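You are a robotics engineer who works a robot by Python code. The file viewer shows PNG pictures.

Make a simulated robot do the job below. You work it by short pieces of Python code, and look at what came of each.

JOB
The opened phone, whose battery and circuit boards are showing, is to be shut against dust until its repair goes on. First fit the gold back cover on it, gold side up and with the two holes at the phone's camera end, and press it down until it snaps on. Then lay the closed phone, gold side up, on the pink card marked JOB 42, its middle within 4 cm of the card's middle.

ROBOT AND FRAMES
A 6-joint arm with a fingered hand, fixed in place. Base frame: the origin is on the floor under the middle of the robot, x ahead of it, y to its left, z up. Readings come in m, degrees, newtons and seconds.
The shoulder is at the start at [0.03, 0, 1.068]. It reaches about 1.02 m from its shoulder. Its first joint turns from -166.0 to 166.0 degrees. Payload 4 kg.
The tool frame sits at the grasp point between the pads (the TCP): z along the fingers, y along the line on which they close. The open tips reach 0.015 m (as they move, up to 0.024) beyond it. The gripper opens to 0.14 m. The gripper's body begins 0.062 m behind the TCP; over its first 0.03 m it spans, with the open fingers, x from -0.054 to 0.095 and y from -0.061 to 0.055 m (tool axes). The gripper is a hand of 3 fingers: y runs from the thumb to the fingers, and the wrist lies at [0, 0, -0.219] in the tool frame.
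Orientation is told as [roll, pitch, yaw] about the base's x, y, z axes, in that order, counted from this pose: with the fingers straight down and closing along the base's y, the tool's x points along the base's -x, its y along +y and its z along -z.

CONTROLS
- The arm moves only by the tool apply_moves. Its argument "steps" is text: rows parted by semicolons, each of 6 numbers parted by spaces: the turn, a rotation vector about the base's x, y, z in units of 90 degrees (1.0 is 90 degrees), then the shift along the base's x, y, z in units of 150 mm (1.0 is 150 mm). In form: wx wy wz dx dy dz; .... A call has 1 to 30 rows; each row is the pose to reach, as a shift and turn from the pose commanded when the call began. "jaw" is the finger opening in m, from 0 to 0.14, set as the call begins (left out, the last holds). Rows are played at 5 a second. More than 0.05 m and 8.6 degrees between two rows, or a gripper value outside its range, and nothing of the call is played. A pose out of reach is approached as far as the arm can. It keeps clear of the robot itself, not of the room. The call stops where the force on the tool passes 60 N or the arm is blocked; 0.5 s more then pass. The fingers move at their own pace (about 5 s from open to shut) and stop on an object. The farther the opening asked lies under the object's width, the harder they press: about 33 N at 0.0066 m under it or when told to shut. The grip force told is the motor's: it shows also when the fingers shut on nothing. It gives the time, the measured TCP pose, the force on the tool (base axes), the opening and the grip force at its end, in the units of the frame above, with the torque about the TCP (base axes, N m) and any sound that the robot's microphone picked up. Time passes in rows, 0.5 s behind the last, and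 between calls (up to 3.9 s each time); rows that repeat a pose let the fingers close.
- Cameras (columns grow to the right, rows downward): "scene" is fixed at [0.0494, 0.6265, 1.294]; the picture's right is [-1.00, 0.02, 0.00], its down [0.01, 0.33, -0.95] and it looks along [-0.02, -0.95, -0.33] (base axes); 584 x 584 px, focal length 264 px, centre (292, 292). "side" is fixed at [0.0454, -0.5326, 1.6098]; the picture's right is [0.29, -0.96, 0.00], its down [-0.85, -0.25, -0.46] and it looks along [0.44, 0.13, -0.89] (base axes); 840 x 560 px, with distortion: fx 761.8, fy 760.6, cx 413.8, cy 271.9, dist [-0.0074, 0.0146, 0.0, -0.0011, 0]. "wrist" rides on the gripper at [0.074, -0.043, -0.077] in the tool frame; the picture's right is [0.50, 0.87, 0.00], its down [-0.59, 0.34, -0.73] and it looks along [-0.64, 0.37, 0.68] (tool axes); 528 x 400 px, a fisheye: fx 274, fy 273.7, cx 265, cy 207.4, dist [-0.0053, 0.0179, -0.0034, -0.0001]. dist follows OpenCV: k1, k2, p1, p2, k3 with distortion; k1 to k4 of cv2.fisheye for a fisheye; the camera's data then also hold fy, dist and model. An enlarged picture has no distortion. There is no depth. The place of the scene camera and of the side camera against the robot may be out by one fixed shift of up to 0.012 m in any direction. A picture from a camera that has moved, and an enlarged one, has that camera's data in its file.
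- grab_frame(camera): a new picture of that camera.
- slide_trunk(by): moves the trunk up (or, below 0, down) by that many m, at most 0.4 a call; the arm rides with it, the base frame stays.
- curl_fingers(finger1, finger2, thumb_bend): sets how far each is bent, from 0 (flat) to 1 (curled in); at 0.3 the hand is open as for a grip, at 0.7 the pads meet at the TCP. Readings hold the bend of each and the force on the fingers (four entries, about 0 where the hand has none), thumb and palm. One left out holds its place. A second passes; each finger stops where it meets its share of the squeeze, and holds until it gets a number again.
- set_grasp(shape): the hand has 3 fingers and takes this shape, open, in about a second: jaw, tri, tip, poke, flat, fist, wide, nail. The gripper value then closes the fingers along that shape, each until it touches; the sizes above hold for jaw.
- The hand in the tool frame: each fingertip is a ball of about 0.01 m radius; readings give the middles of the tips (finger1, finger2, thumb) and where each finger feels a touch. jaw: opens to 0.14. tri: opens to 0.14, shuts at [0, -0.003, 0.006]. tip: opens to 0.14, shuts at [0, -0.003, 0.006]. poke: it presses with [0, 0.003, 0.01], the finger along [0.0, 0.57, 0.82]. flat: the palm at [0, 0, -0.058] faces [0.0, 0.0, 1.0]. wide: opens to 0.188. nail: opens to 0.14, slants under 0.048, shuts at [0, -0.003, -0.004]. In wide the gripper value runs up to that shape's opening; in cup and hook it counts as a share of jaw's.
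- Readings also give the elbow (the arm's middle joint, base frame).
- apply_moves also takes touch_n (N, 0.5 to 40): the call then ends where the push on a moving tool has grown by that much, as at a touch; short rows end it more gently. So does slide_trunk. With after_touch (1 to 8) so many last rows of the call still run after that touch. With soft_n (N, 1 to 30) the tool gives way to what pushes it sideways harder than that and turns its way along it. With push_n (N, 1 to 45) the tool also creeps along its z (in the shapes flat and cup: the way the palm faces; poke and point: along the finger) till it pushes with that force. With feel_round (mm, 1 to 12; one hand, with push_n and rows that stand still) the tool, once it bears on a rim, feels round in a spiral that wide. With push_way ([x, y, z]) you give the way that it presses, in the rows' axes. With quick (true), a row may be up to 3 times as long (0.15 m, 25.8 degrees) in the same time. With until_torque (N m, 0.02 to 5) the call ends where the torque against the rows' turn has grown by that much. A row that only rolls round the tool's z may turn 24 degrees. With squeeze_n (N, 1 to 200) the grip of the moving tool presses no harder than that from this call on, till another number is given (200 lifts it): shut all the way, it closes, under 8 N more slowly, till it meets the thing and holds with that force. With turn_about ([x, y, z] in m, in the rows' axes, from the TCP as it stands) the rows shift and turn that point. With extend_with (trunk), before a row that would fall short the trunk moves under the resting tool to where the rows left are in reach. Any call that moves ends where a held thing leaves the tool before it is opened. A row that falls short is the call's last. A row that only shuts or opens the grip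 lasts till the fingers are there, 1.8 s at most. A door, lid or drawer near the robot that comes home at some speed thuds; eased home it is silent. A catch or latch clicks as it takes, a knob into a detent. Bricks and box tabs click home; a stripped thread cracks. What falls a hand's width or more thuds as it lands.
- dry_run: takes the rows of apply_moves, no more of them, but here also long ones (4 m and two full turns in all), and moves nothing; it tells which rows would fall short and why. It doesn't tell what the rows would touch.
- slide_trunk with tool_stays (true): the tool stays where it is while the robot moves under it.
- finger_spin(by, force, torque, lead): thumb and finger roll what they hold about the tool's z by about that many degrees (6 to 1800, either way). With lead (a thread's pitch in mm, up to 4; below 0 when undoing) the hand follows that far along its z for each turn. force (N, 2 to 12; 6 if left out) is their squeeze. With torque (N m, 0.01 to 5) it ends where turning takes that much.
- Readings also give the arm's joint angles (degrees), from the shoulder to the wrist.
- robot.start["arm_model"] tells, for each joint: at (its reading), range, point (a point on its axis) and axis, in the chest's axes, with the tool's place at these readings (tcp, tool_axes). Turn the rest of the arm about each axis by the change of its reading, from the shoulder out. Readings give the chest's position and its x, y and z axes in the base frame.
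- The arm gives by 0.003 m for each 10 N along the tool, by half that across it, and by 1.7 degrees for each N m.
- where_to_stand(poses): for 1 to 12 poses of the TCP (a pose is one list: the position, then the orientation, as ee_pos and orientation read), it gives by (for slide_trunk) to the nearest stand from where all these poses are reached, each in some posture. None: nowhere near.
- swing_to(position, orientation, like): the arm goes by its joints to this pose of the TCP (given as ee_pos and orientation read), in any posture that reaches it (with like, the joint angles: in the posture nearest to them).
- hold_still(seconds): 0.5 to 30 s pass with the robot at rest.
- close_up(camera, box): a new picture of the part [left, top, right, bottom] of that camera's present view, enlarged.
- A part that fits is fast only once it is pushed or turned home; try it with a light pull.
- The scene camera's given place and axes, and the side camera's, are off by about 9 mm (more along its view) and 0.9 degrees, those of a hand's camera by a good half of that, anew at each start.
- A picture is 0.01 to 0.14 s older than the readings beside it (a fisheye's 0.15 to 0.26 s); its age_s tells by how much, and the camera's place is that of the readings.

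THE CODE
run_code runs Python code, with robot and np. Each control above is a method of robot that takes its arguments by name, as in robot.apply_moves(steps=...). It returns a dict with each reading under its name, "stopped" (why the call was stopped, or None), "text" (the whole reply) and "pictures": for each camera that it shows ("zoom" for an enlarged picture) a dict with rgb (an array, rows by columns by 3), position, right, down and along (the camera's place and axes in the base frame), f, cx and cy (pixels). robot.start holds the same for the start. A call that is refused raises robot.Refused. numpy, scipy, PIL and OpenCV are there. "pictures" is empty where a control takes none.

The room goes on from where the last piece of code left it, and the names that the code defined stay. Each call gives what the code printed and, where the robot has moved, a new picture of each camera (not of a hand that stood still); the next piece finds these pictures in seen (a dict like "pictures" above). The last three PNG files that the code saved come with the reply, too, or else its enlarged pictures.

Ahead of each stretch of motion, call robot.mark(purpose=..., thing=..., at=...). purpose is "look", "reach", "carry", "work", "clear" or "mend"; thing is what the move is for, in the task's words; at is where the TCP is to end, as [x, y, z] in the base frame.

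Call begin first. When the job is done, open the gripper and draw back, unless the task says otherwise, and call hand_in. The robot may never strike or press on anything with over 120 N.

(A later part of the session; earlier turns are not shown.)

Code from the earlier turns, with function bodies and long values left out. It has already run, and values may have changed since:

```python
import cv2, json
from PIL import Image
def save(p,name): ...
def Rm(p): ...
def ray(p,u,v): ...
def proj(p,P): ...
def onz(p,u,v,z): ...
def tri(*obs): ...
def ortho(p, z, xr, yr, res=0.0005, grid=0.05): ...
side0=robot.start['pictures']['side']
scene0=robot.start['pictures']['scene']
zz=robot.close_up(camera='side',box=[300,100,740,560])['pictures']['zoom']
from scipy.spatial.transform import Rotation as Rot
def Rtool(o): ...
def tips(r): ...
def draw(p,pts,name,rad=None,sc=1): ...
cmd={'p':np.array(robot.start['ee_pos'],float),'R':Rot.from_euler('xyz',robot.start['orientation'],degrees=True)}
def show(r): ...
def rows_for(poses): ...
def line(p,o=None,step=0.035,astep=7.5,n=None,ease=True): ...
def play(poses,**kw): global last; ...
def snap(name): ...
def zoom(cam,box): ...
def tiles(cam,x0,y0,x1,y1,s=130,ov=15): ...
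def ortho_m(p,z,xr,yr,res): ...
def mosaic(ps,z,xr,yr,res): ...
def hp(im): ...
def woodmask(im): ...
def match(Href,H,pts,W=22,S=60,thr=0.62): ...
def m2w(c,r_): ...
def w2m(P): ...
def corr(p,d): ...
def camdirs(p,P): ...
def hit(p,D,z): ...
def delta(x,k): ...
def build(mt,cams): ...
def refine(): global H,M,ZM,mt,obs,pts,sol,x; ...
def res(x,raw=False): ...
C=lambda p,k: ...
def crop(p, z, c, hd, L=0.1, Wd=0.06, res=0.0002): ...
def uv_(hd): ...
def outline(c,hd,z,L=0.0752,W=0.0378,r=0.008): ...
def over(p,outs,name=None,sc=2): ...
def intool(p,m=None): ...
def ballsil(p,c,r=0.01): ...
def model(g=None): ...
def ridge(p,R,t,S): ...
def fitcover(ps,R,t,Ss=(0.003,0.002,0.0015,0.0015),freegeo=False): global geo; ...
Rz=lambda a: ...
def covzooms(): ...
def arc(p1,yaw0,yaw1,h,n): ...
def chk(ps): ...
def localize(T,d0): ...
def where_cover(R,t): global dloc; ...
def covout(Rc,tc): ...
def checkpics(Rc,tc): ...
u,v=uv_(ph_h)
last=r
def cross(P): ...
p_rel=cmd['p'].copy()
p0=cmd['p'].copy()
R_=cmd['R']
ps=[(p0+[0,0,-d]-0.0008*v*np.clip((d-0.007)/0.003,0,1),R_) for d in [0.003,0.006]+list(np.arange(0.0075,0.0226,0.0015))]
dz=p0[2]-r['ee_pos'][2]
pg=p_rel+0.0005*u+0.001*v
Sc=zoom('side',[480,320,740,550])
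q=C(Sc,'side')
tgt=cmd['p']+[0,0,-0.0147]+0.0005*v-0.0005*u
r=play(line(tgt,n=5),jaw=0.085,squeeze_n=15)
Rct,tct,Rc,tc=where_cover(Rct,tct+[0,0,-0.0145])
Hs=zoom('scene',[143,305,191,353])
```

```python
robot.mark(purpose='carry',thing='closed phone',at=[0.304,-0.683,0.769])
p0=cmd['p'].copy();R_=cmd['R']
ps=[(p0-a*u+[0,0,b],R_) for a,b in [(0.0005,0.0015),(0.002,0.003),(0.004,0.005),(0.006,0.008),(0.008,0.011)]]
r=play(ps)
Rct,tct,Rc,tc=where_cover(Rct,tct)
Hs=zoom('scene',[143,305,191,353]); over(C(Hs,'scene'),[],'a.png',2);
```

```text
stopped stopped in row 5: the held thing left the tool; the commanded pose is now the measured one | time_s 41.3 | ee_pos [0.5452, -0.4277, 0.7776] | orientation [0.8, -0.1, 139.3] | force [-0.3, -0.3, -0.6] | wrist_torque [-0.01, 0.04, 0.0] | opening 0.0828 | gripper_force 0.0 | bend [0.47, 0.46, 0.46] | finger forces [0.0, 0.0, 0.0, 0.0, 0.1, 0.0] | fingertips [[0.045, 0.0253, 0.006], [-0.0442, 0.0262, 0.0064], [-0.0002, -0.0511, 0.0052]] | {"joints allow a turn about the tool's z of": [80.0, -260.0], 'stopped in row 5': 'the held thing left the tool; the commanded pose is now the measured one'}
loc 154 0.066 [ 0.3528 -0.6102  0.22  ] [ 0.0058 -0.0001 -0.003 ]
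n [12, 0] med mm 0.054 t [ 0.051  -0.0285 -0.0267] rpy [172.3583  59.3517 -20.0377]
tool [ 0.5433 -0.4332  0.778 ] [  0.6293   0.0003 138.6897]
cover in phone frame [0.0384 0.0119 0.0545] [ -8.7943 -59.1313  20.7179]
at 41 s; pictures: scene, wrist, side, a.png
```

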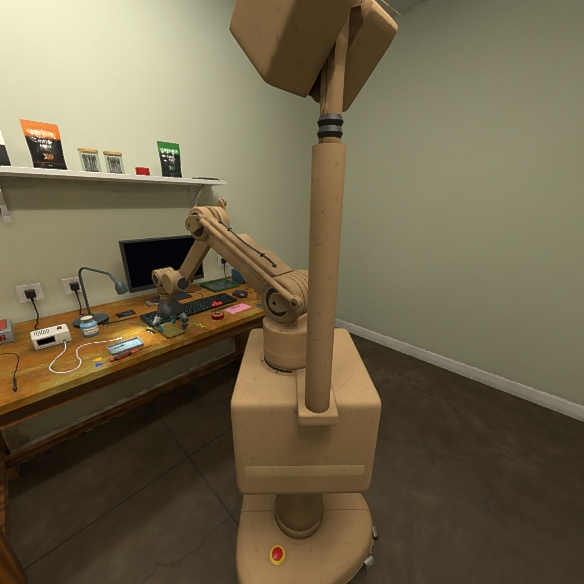

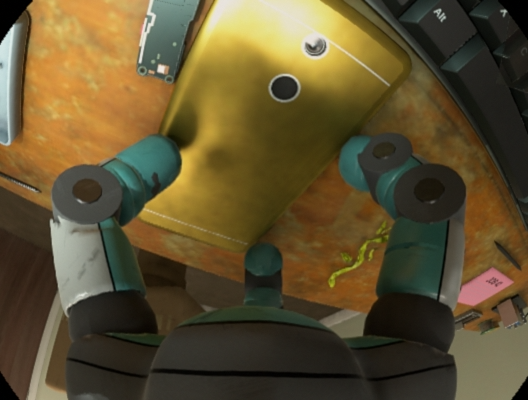

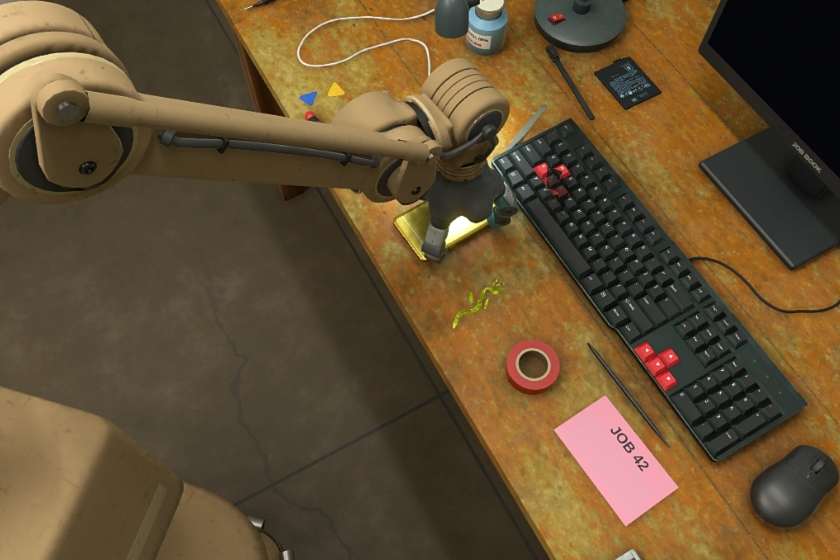

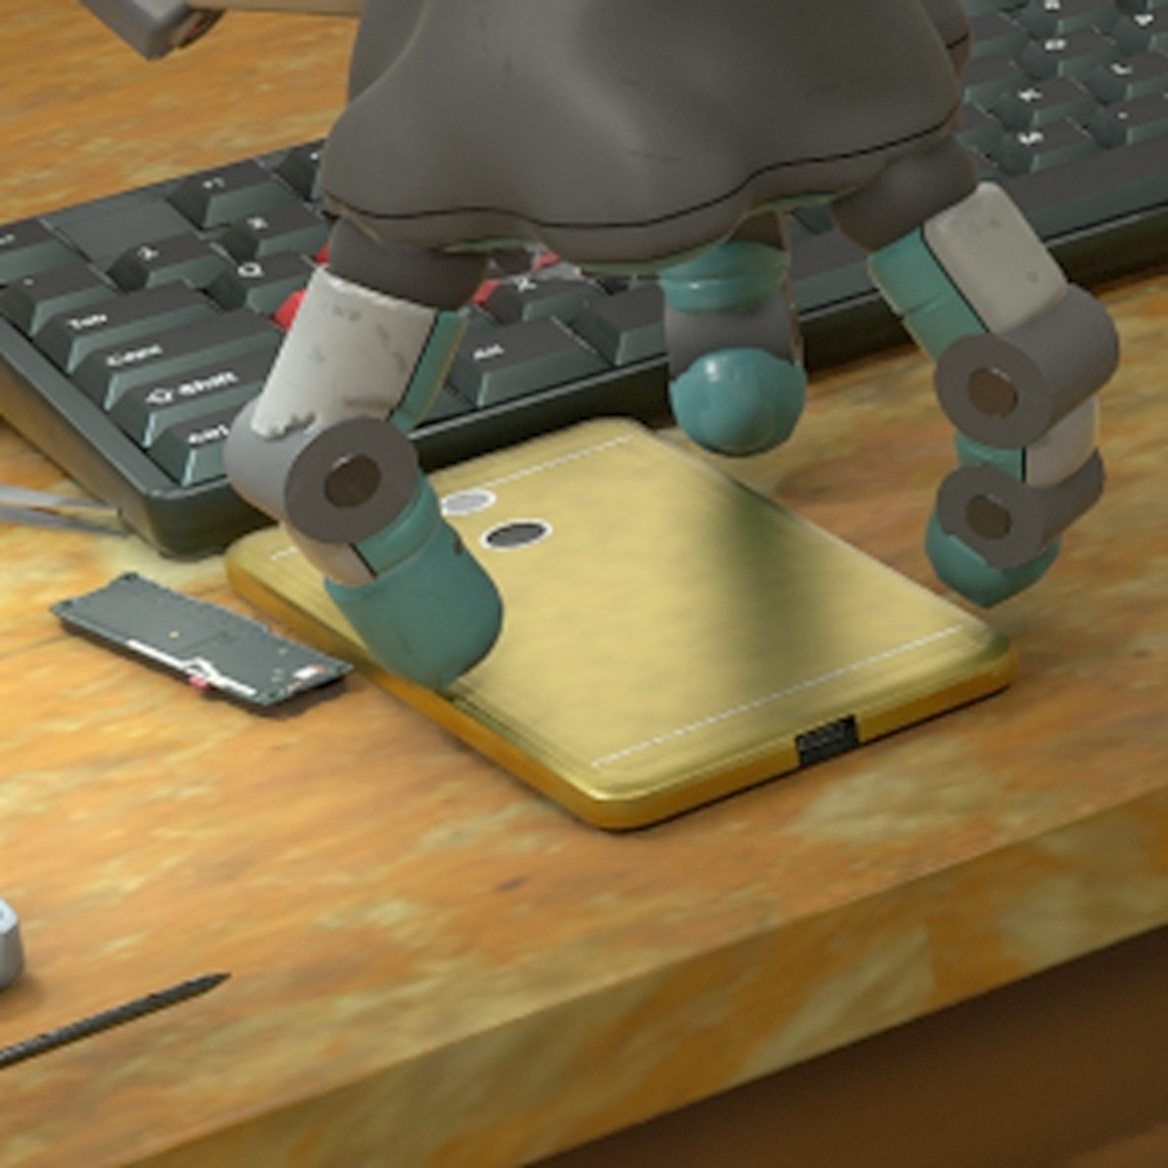

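```python
Rct,tct,Rc,tc=where_cover(Rot.from_euler('x',181,degrees=True).as_matrix(),np.array([0.0105,-0.017,0.0193]))
q=C(zz,'side')
im=ortho(q,0.75,(0.3,0.7),(-0.6,-0.2),0.0005,0)
# desk edge
Se=zoom('side',[300,150,480,330]); 
c0=tc.copy(); h0=np.degrees(np.arctan2(Rc[1,0],Rc[0,0]))
tt,nn=uv_(45.0); nn=-nn
def dragpose(s):
    c1=0.090*tt+(0.578+0.034)*nn; c1[2]=c0[2]
    a=1-(1-s)**1.5; b=np.clip((s-0.08)/0.92,0,1)**1.4
    return c0+a*(c1-c0),h0+(45-h0)*b
px=lambda P: np.round(np.stack([(-0.2-P[:,1])/0.0005,(0.7-P[:,0])/0.0005],1)).astype(np.int32)
for s in np.linspace(0,1,9):
    c,h=dragpose(s); cv2.polylines(im,[px(outline(c,h,0.75,r=0.001))],True,(0,255,255),1)
    a,b=uv_(h)
    for e in [(0.049,-0.047),(-0.055,-0.047),(-0.003,0.047)]: cv2.circle(im,tuple(px((c+e[0]*a+e[1]*b)[None])[0]),24,(255,0,0),1)
cv2.polylines(im,[px(np.array([0.578*nn-0.3*tt,0.578*nn+0.3*tt]))],False,(255,255,255),1)
Image.fromarray(im).save('a.png')
print('lamp head',tri((C(side0,'side'),451,20),(C(scene0,'scene'),121,288)))
```

```text
loc 159 0.066 [ 0.3535 -0.6104  0.2202] [ 0.0058 -0.0001 -0.003 ]
n [69, 32] med mm 0.023 t [ 0.0113 -0.0176  0.0193] rpy [-179.2745    0.0626   -0.0244]
tool [ 0.5433 -0.4331  0.778 ] [  0.6289   0.001  138.6894]
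cover in phone frame [-0.0014  0.0008  0.0086] [ 0.0965 -0.0633 -0.2855]
lamp head (array([ 0.6942, -0.3802,  0.9617]), [np.float64(0.003562773429468185), np.float64(0.003562773429468045)])
at 41 s; pictures: a.png
```

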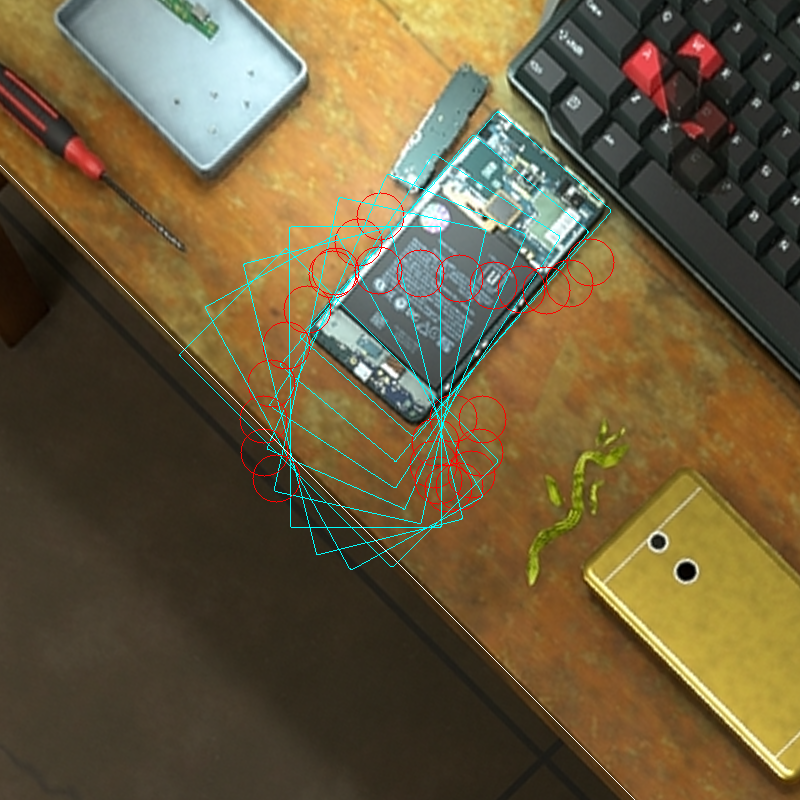

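```python
board=np.array([[0.6025,-0.4095],[0.6125,-0.3945],[0.669,-0.432],[0.661,-0.446]])
green=np.array([[0.407,-0.465],[0.43,-0.467],[0.46,-0.473],[0.472,-0.489],[0.488,-0.501]])
def dragpose(s):
    s0=c0@tt; d0=c0@nn
    a=1-(1-s)**1.6; b=np.clip((s-0.2)/0.8,0,1)**1.35; e=1-(1-s)**2.5
    c=(s0+e*(0.084-s0))*tt+(d0+a*(0.577+0.032-d0))*nn; c[2]=c0[2]
    return c,h0+(45-h0)*b
def dense(P): return np.vstack([np.linspace(a,b,20) for a,b in zip(P,np.roll(P,-1,0))])
for s in np.linspace(0,1,13):
    c,h=dragpose(s);a,b=uv_(h); out=[]
    for ob in (dense(board),dense(green),np.array([[0.575,-0.292]])):
        L=(ob-c[:2])@np.array([a[:2],b[:2]]).T
        d1=np.linalg.norm(np.clip(np.abs(L)-[0.0755,0.039],0,None),axis=1).min()
        d2=min(np.linalg.norm(L-e,axis=1).min()-0.012 for e in [(0.049,-0.047),(-0.055,-0.047),(-0.003,0.047)])
        out+= [d1,d2]
    print(round(s,2),round(h),np.array(out))
tw=np.array([0.5433,-0.4331,0.778]); off=cmd['p']-tw
a,b=uv_(h0); g=c0-0.003*a-0.0172*b; g[2]=0.7691
cmd['R']=Rot.from_euler('xyz',[0.8,0,139.3],degrees=True)
robot.mark(purpose='mend',thing='closed phone',at=[float(k) for k in g+off])
r=play(line([*(g+off)[:2],cmd['p'][2]+0.001],n=5),jaw=0.122)
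Rct,tct,Rc,tc=where_cover(Rct,np.array([0.003,-0.0172,0.0203]))
```

```text
0.0 -41 [0.0005 0.0074 0.0633 0.0438 0.0708 0.0877]
0.08 -41 [0.002  0.0195 0.0617 0.0451 0.0722 0.0797]
0.17 -41 [0.0033 0.031  0.0604 0.0488 0.0735 0.073 ]
0.25 -39 [0.0025 0.0434 0.0588 0.0489 0.0761 0.0667]
0.33 -34 [0.     0.0581 0.0572 0.0481 0.0792 0.0614]
0.42 -26 [0.0046 0.0667 0.0561 0.0439 0.0791 0.0594]
0.5 -18 [0.0154 0.0593 0.0554 0.0388 0.0746 0.0614]
0.58 -9 [0.0226 0.051  0.0532 0.0334 0.065  0.0672]
0.67 0 [0.0251 0.0428 0.0452 0.0284 0.0503 0.0758]
0.75 11 [0.0248 0.0366 0.0365 0.0243 0.0353 0.0861]
0.83 22 [0.0347 0.0347 0.0291 0.0215 0.0316 0.097 ]
0.92 33 [0.0478 0.0388 0.0241 0.021  0.0386 0.0826]
1.0 45 [0.0641 0.0471 0.0212 0.0264 0.0406 0.0677]
stopped None | time_s 42.5 | ee_pos [0.5504, -0.4347, 0.7779] | orientation [0.8, -0.1, 139.2] | force [0.1, -0.7, 0.3] | wrist_torque [-0.01, -0.01, -0.02] | opening 0.1225 | gripper_force 0.1 | bend [0.35, 0.35, 0.35] | finger forces [0.1, 0.0, 0.0, 0.1, 0.1, 0.1] | fingertips [[0.0619, 0.0362, 0.0068], [-0.0622, 0.0359, 0.0065], [-0.0009, -0.071, 0.0064]] | {"joints allow a turn about the tool's z of": [80.0, -260.0]}
loc 142 0.073 [ 0.3054 -0.6806  0.1682] [ 0.0062  0.0007 -0.0019]
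n [71, 32] med mm 0.036 t [ 0.0042 -0.0184  0.0195] rpy [-179.2271    0.1353   -0.0012]
tool [ 0.5481 -0.4384  0.7783] [  0.6427  -0.0807 138.6731]
cover in phone frame [-0.0014  0.0008  0.0085] [ 0.1302 -0.0547 -0.3242]
at 43 s; pictures: scene, wrist, side, 383_zoom.png, 384_zoom.png, 385_zoom.png
```

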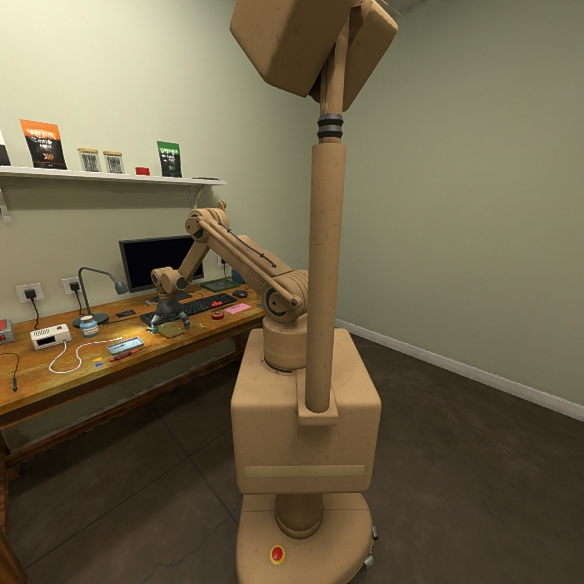

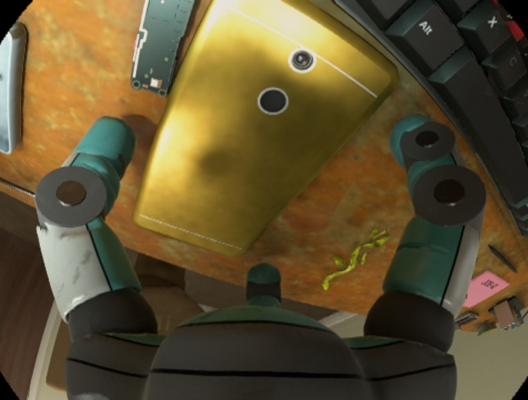

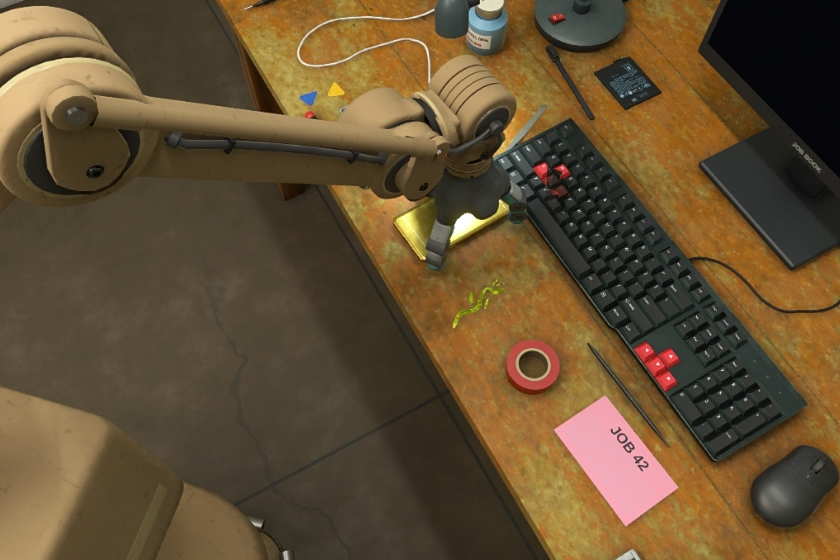

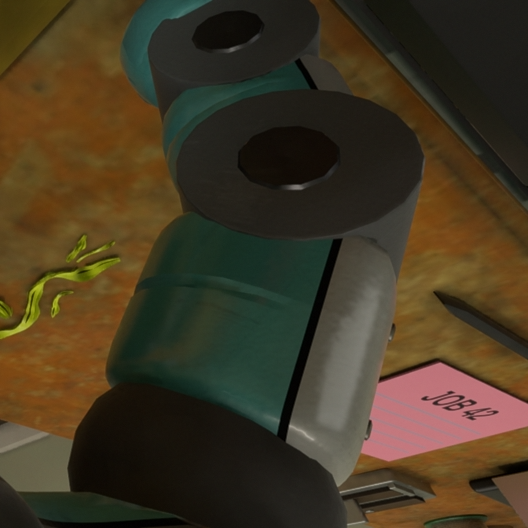

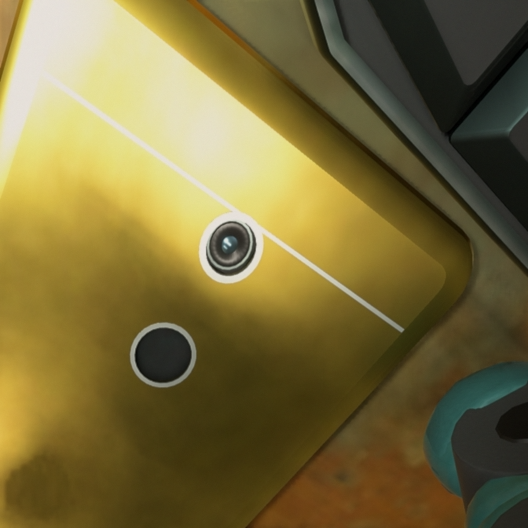

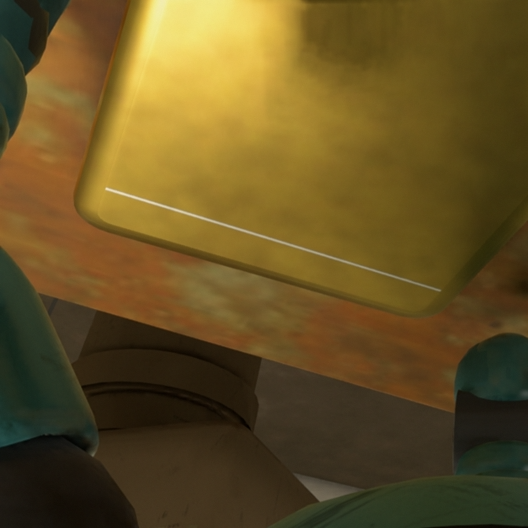

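```python
tgt=cmd['p']+[0,0,-0.0094]+0.0005*b+0.0005*a
robot.mark(purpose='mend',thing='closed phone',at=[float(k) for k in tgt])
r=play(line(tgt,n=3))
r=play(line(tgt,n=4),jaw=0.096,squeeze_n=7)
Rct,tct,Rc,tc=where_cover(Rct,tct+[0,0,-0.0094])
Hs=zoom('scene',[143,305,191,353]); over(C(Hs,'scene'),[],'a.png',2);
```

```text
stopped None | time_s 43.4 | ee_pos [0.5525, -0.4339, 0.7689] | orientation [1.0, -0.1, 139.3] | force [-0.9, -0.3, 0.3] | wrist_torque [-0.01, -0.04, 0.03] | opening 0.1226 | gripper_force 0.0 | bend [0.35, 0.35, 0.35] | finger forces [0.0, 0.0, 0.0, 0.0, 0.0, 0.0] | fingertips [[0.0619, 0.0362, 0.0068], [-0.0622, 0.0359, 0.0065], [-0.0009, -0.071, 0.0064]] | {"joints allow a turn about the tool's z of": [80.0, -260.0]}
stopped None | time_s 45.3 | ee_pos [0.5516, -0.4334, 0.7704] | orientation [0.5, 0.1, 139.1] | force [0.0, 0.0, 6.4] | wrist_torque [0.11, -0.11, 0.02] | opening 0.0919 | gripper_force 1.8 | bend [0.44, 0.44, 0.43] | finger forces [2.2, 2.0, 0.1, 0.0, 4.9, 0.0] | fingertips [[0.0475, 0.0277, 0.0057], [-0.0494, 0.0278, 0.0065], [-0.0008, -0.057, 0.0045]] | {'mean force': [0.08, 0.19, 2.66], 'touch': [[0.0504, 0.0222, 0.0149], [-0.0498, 0.0243, 0.0156], [0.0001, -0.0535, 0.013]], "joints allow a turn about the tool's z of": [80.0, -260.0]}
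loc 140 0.064 [ 0.2453 -0.5418  0.3297] [ 0.007   0.0008 -0.0032]
n [71, 32] med mm 0.032 t [ 0.0025 -0.0162  0.0135] rpy [-179.5478    0.0644   -0.08  ]
tool [ 0.5504 -0.4384  0.7721] [  0.4005   0.0039 138.652 ]
cover in phone frame [-0.0013  0.0003  0.0086] [ 0.0517 -0.0677 -0.2676]
at 46 s; pictures: scene, wrist, side, a.png
```

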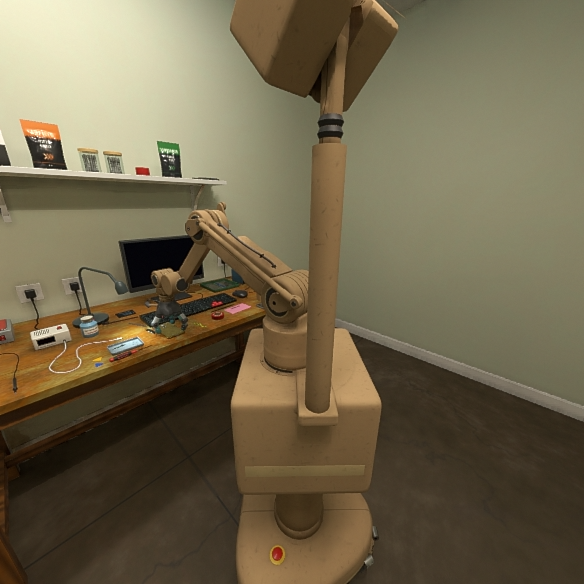

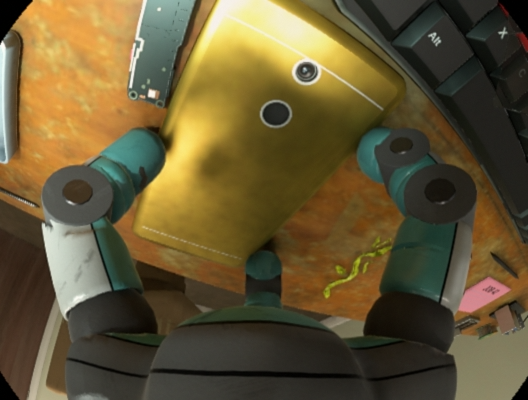

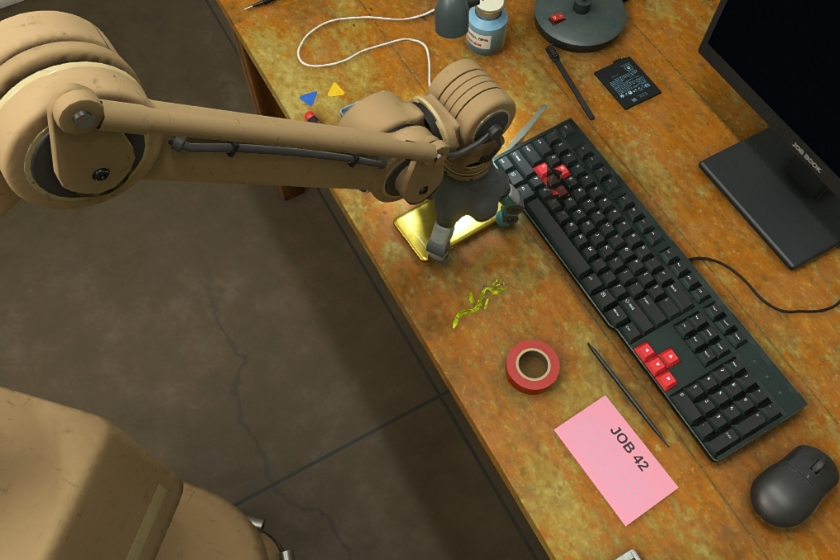

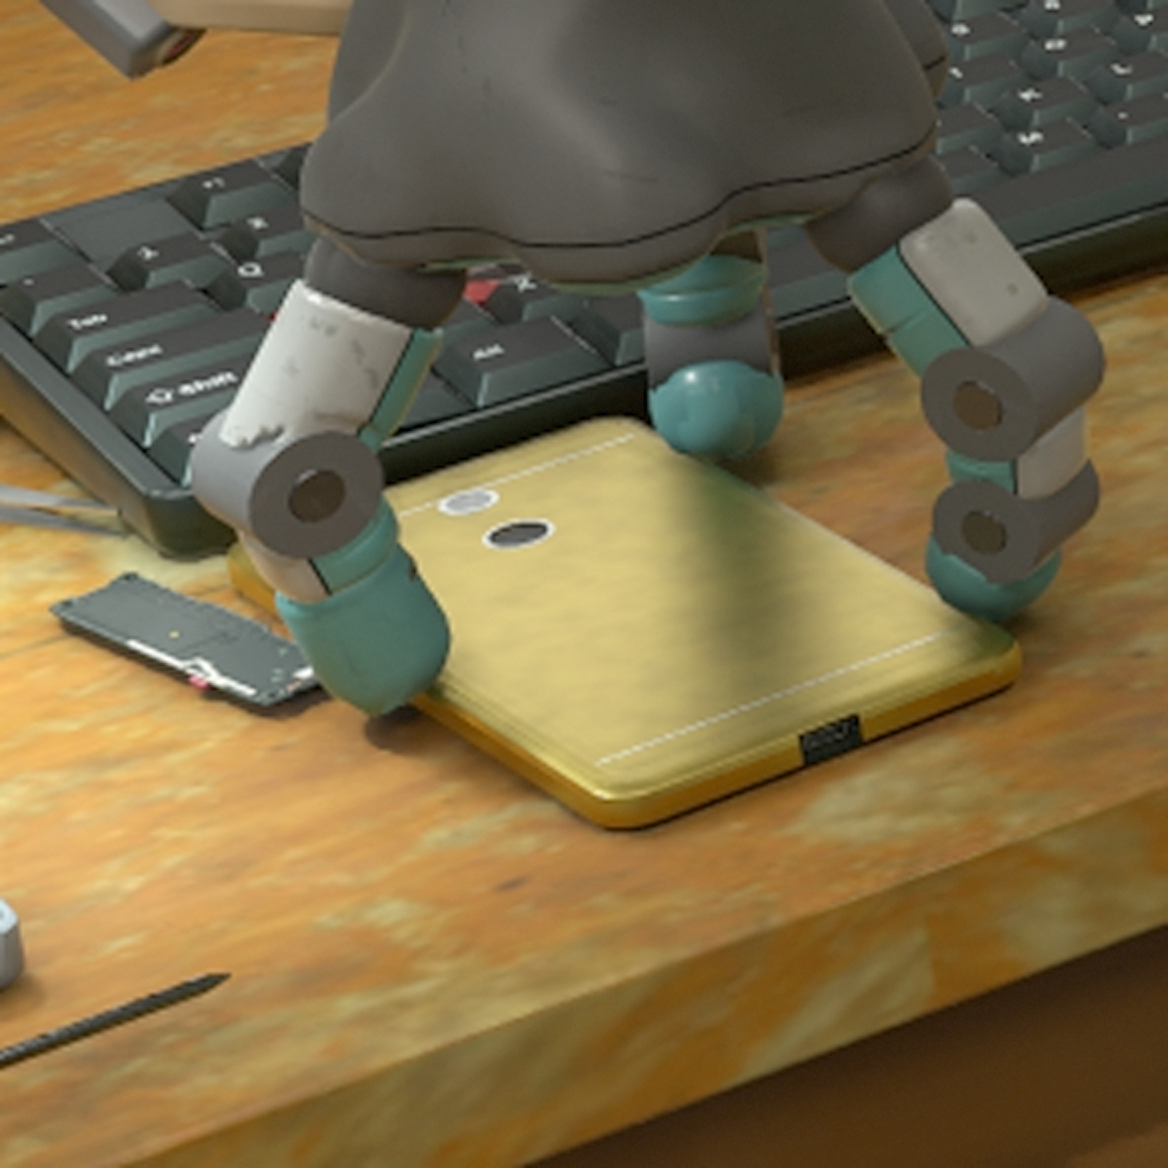

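```python
c0=tc.copy(); h0=np.degrees(np.arctan2(Rc[1,0],Rc[0,0]))
def dragpose(s):
    s0=c0@tt; d0=c0@nn
    a=1-(1-s)**1.7; b=np.clip((s-0.28)/0.72,0,1)**1.3; e=1-(1-s)**3
    c=(s0+e*(0.082-s0))*tt+(d0+a*(0.577+0.032-d0))*nn; c[2]=c0[2]
    return c,h0+(45-h0)*b
P0=cmd['p'].copy();Rg=cmd['R']; rel=np.array([0.5504,-0.4384,0])-[c0[0],c0[1],0]
def handpose(s):
    c,h=dragpose(s); return P0+(c-c0)+Rz(h-h0)@rel-rel,Rot.from_euler('z',h-h0,degrees=True)*Rg
robot.mark(purpose='carry',thing='closed phone',at=[float(k) for k in handpose(1)[0]])
r=play([handpose(s) for s in (0.015,0.04,0.07,0.10,0.13)])
Hd=zoom('side',[370,178,525,282]); over(C(Hd,'side'),[outline(c0,h0,0.757),outline(*dragpose(0.13),0.757)],'a.png',1);
```

```text
stopped stopped in row 5: the held thing left the tool; the commanded pose is now the measured one | time_s 47.8 | ee_pos [0.5359, -0.4237, 0.7718] | orientation [0.2, -0.1, 139.1] | force [0.7, 0.4, 2.4] | wrist_torque [0.08, -0.06, -0.01] | opening 0.0962 | gripper_force 0.0 | bend [0.43, 0.43, 0.43] | finger forces [0.0, 0.0, 0.0, 0.0, 1.9, 0.0] | fingertips [[0.051, 0.0289, 0.006], [-0.0505, 0.0284, 0.0066], [0.0004, -0.059, 0.0045]] | {'touch': [None, None, [-0.0002, -0.0552, 0.0128]], "joints allow a turn about the tool's z of": [80.0, -260.0], 'stopped in row 5': 'the held thing left the tool; the commanded pose is now the measured one'}
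at 48 s; pictures: scene, wrist, side, a.png
```

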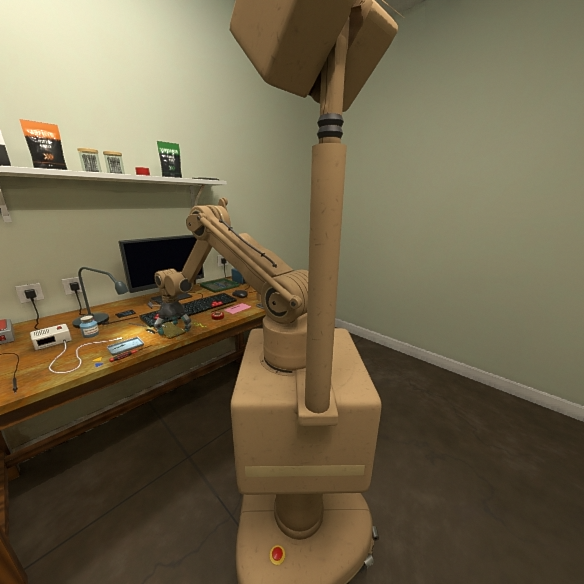

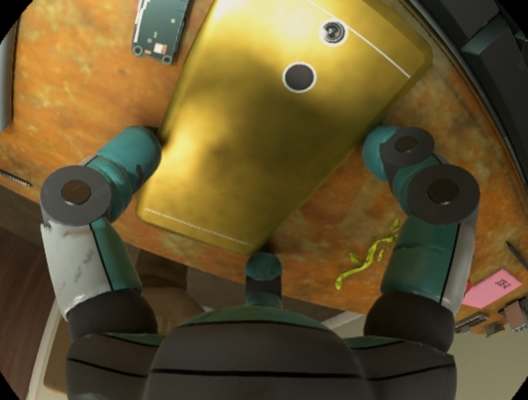

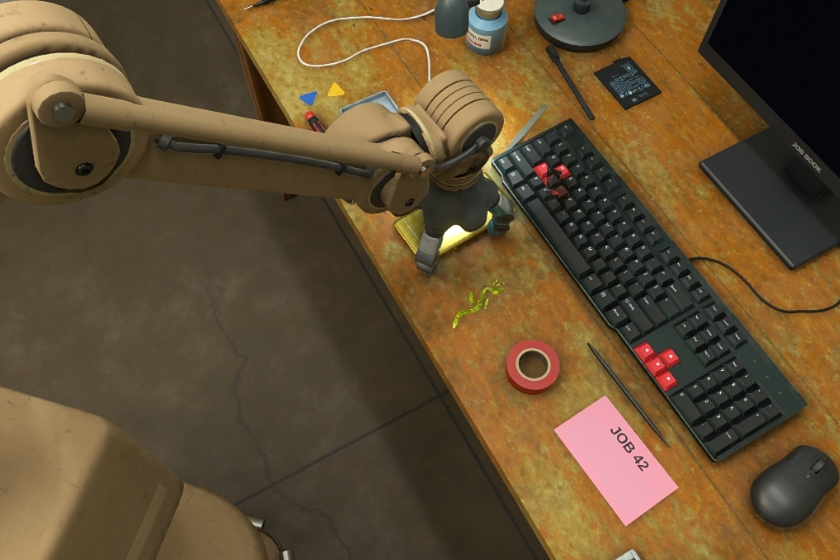

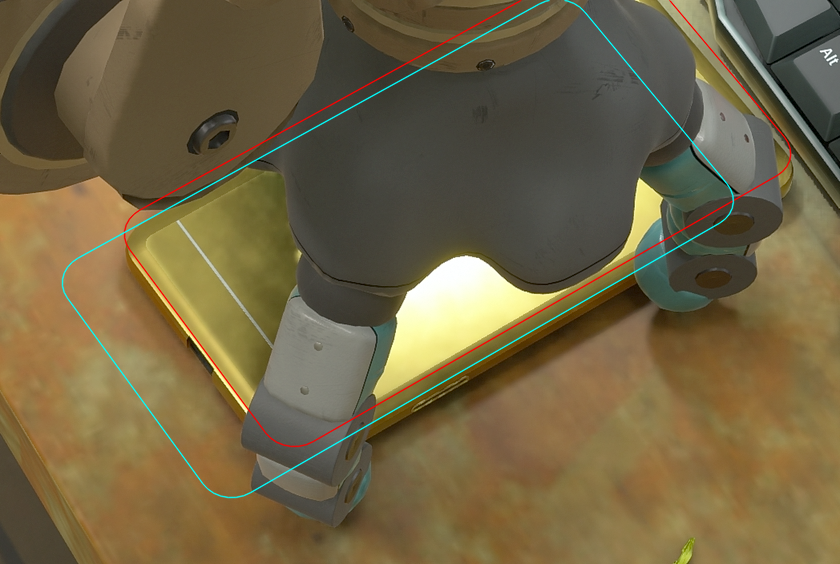

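```python
cmd['R']=Rot.from_euler('xyz',last['orientation'],degrees=True)
Rct,tct,Rc,tc=where_cover(Rot.from_euler('x',180.2,degrees=True).as_matrix(),np.array([0.0195,-0.017,0.0135]))
Rw=Rc@Rct.T; tw=tc-Rw@tct
print(tw,cmd['p']-tw)
```

```text
loc 149 0.086 [ 0.4059 -0.683   0.243 ] [ 0.0062  0.0005 -0.0032]
n [62, 32] med mm 0.032 t [ 0.0194 -0.0171  0.0134] rpy [-179.7506    0.1012    0.0256]
tool [ 0.5339 -0.4289  0.7721] [  0.0399   0.0519 138.5387]
cover in phone frame [-0.0031 -0.0026  0.0087] [ 0.2096 -0.1531 -0.4868]
[ 0.5339 -0.4289  0.7721] [ 0.002   0.0052 -0.0003]
at 48 s; pictures: 419_zoom.png, 420_zoom.png, 421_zoom.png
```

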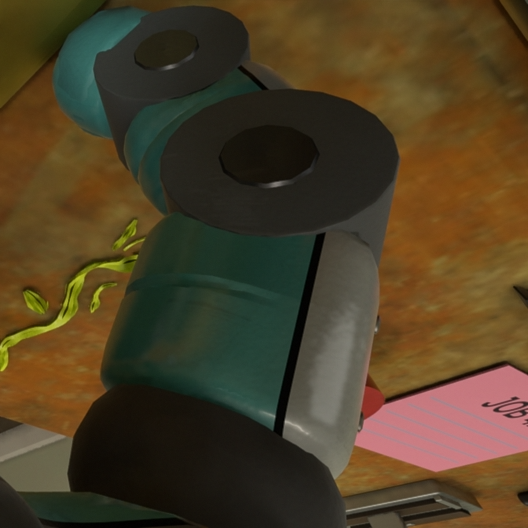

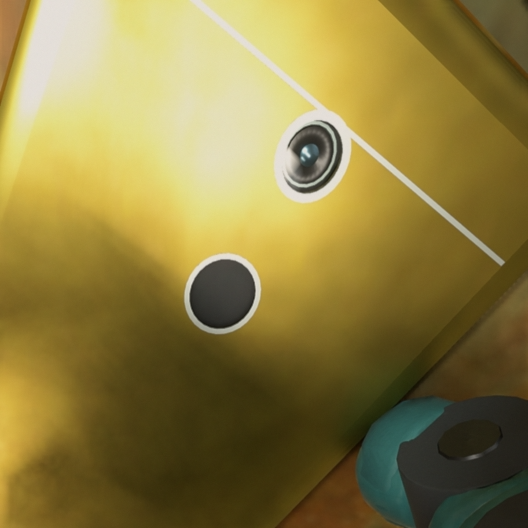

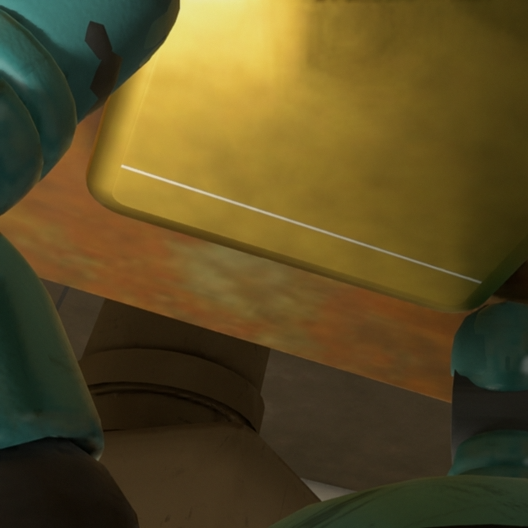

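```python
h0=np.degrees(np.arctan2(Rc[1,0],Rc[0,0]));a,b=uv_(h0)
p0=cmd['p'].copy(); tgt=p0+0.0158*a+0.005*b+[0,0,0.7667-0.7721]
robot.mark(purpose='mend',thing='closed phone',at=[float(k) for k in tgt])
r=robot.curl_fingers(finger1=0.33,finger2=0.33,thumb_bend=0.39);show(r)
ps=line(tgt,[-0.5,0,139.1],n=4)
ps=[(np.array([*(p0+(tgt-p0)*f)[:2],p0[2]+(tgt-p0)[2]*g_]),R_) for (p,R_),f,g_ in zip(ps,(0.3,0.7,0.95,1),(0,0.2,0.65,1))]
r=play(ps)
Rct,tct,Rc,tc=where_cover(Rot.from_euler('x',179.5,degrees=True).as_matrix(),np.array([0.0035,-0.012,0.0085]))
print('tips in cover frame',(np.array(r['fingertips'])-tct)@Rct)
Hs=zoom('scene',[145,305,193,353]); over(C(Hs,'scene'),[],'a.png',2);
```

```text
stopped None | time_s 49.2 | ee_pos [0.5357, -0.425, 0.7702] | orientation [0.4, 0.0, 139.2] | force [0.1, 1.3, 0.0] | wrist_torque [0.02, -0.02, -0.01] | opening 0.0994 | gripper_force 0.1 | bend [0.38, 0.38, 0.39] | finger forces [0.0, 0.0, 0.0, 0.0, 0.0, 0.0] | fingertips [[0.0582, 0.0324, 0.0062], [-0.0581, 0.0339, 0.0057], [-0.0004, -0.0657, 0.006]] | {'mean force': [0.03, -0.07, 0.3]}
stopped None | time_s 50.5 | ee_pos [0.5517, -0.4309, 0.7658] | orientation [-0.3, 0.1, 139.0] | force [-0.5, -1.2, 0.4] | wrist_torque [-0.03, 0.01, -0.02] | opening 0.1053 | gripper_force 0.2 | bend [0.34, 0.33, 0.39] | finger forces [0.4, 0.2, 0.0, 0.0, 0.0, 0.0] | fingertips [[0.064, 0.0369, 0.0061], [-0.0642, 0.0375, 0.0063], [-0.0004, -0.0657, 0.006]] | {'touch': [[0.0641, 0.0345, 0.0142], None, None], "joints allow a turn about the tool's z of": [80.0, -260.0]}
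loc 141 0.071 [ 0.2269 -0.6412  0.189 ] [ 0.0074  0.0005 -0.0022]
n [71, 32] med mm 0.036 t [ 0.0034 -0.0125  0.0089] rpy [179.7516   0.0446  -0.1389]
tool [ 0.5488 -0.4362  0.7673] [ -0.367    0.0332 138.5351]
cover in phone frame [-0.0032 -0.0027  0.0086] [ 0.1186 -0.0786 -0.3262]
tips in cover frame [[ 0.0605 -0.0495  0.0025]
 [-0.0677 -0.0498  0.0024]
 [-0.0036  0.0532  0.0031]]
at 50 s; pictures: scene, wrist, side, a.png
```

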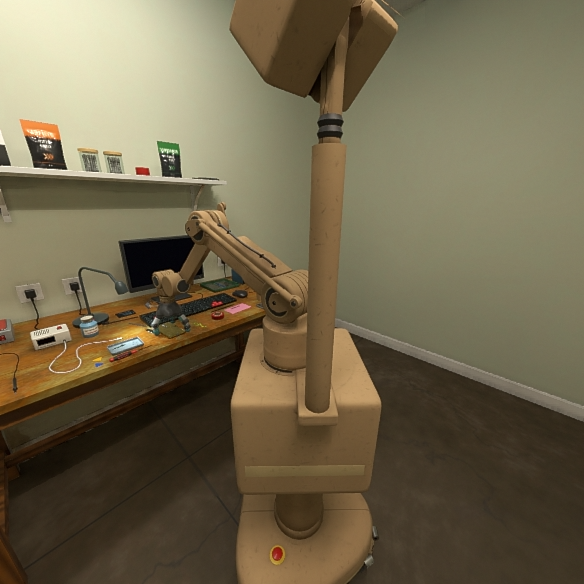

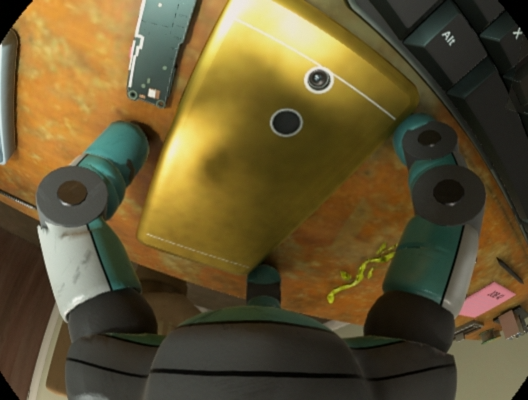

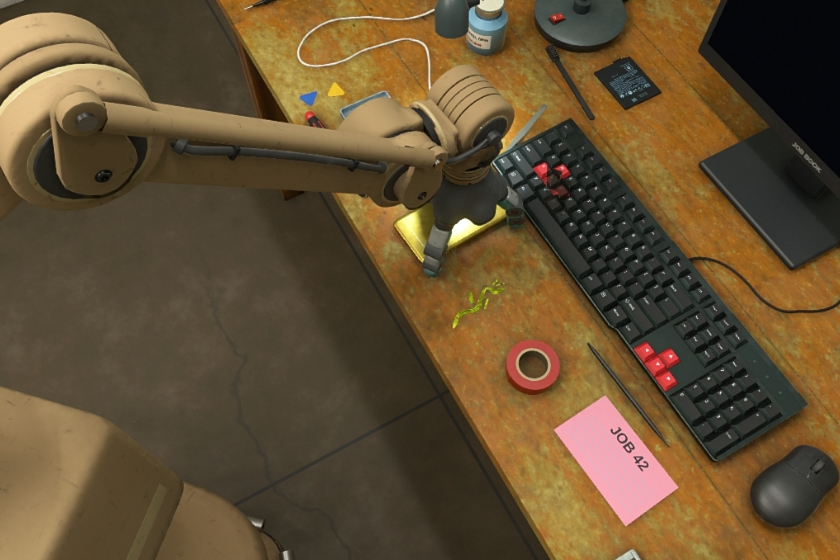

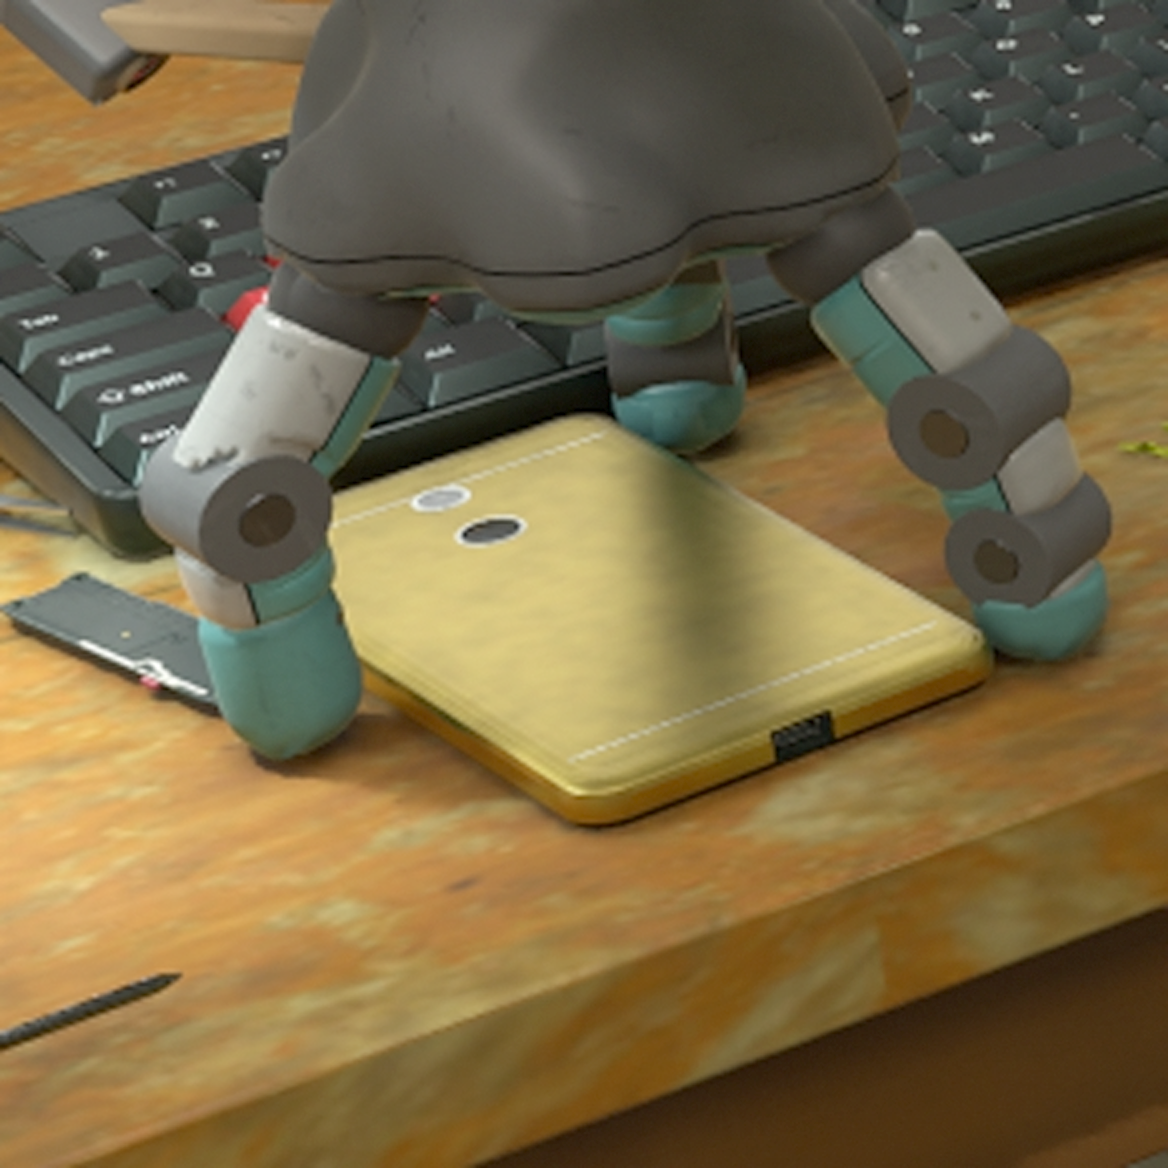

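```python
r=play(line(cmd['p']+[0,0,-0.0011],n=1))
r=robot.curl_fingers(finger1=0.39,finger2=0.39,thumb_bend=0.455);show(r);last=r
Rct,tct,Rc,tc=where_cover(Rct,tct)
print('tips in cover frame',(np.array(r['fingertips'])-tct)@Rct)
Hs=zoom('scene',[145,305,193,353]); over(C(Hs,'scene'),[],'a.png',2);
```

```text
stopped None | time_s 51.0 | ee_pos [0.5501, -0.43, 0.7647] | orientation [-0.3, 0.0, 139.1] | force [0.3, -0.6, 2.3] | wrist_torque [0.02, -0.09, -0.02] | opening 0.1073 | gripper_force 1.3 | bend [0.32, 0.33, 0.39] | finger forces [0.4, 0.5, 0.0, 0.1, 2.2, 0.0] | fingertips [[0.0654, 0.0379, 0.0047], [-0.0665, 0.0377, 0.0058], [-0.0004, -0.0657, 0.006]] | {'touch': [[0.0658, 0.0385, 0.015], [-0.0656, 0.0374, 0.0146], [-0.0003, -0.0708, 0.0159]], "joints allow a turn about the tool's z of": [80.0, -260.0]}
stopped None | time_s 51.9 | ee_pos [0.5507, -0.4297, 0.7657] | orientation [-0.6, 0.2, 139.1] | force [0.6, 0.2, 7.0] | wrist_torque [0.08, -0.14, 0.02] | opening 0.0991 | gripper_force 3.8 | bend [0.35, 0.34, 0.41] | finger forces [2.5, 0.9, 0.0, 0.1, 4.5, 0.0] | fingertips [[0.063, 0.0361, 0.0051], [-0.0644, 0.0369, 0.0052], [-0.0002, -0.0584, 0.0062]] | {'mean force': [0.63, 0.24, 5.0], 'touch': [[0.0642, 0.0384, 0.0133], [-0.0651, 0.0369, 0.0127], [-0.0013, -0.0614, 0.0161]]}
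loc 146 0.07 [ 0.3947 -0.5745  0.193 ] [ 0.0061  0.0004 -0.0036]
n [71, 32] med mm 0.032 t [ 0.0045 -0.012   0.009 ] rpy [179.2834  -0.0792  -0.0273]
tool [ 0.5487 -0.4345  0.7674] [ -0.8316   0.1731 138.5708]
cover in phone frame [-0.0032 -0.0019  0.0086] [ 0.1149 -0.0943 -0.4007]
tips in cover frame [[ 0.0585 -0.0482  0.0034]
 [-0.0689 -0.0489  0.0031]
 [-0.0046  0.0464  0.0034]]
at 52 s; pictures: scene, wrist, side, a.png
```

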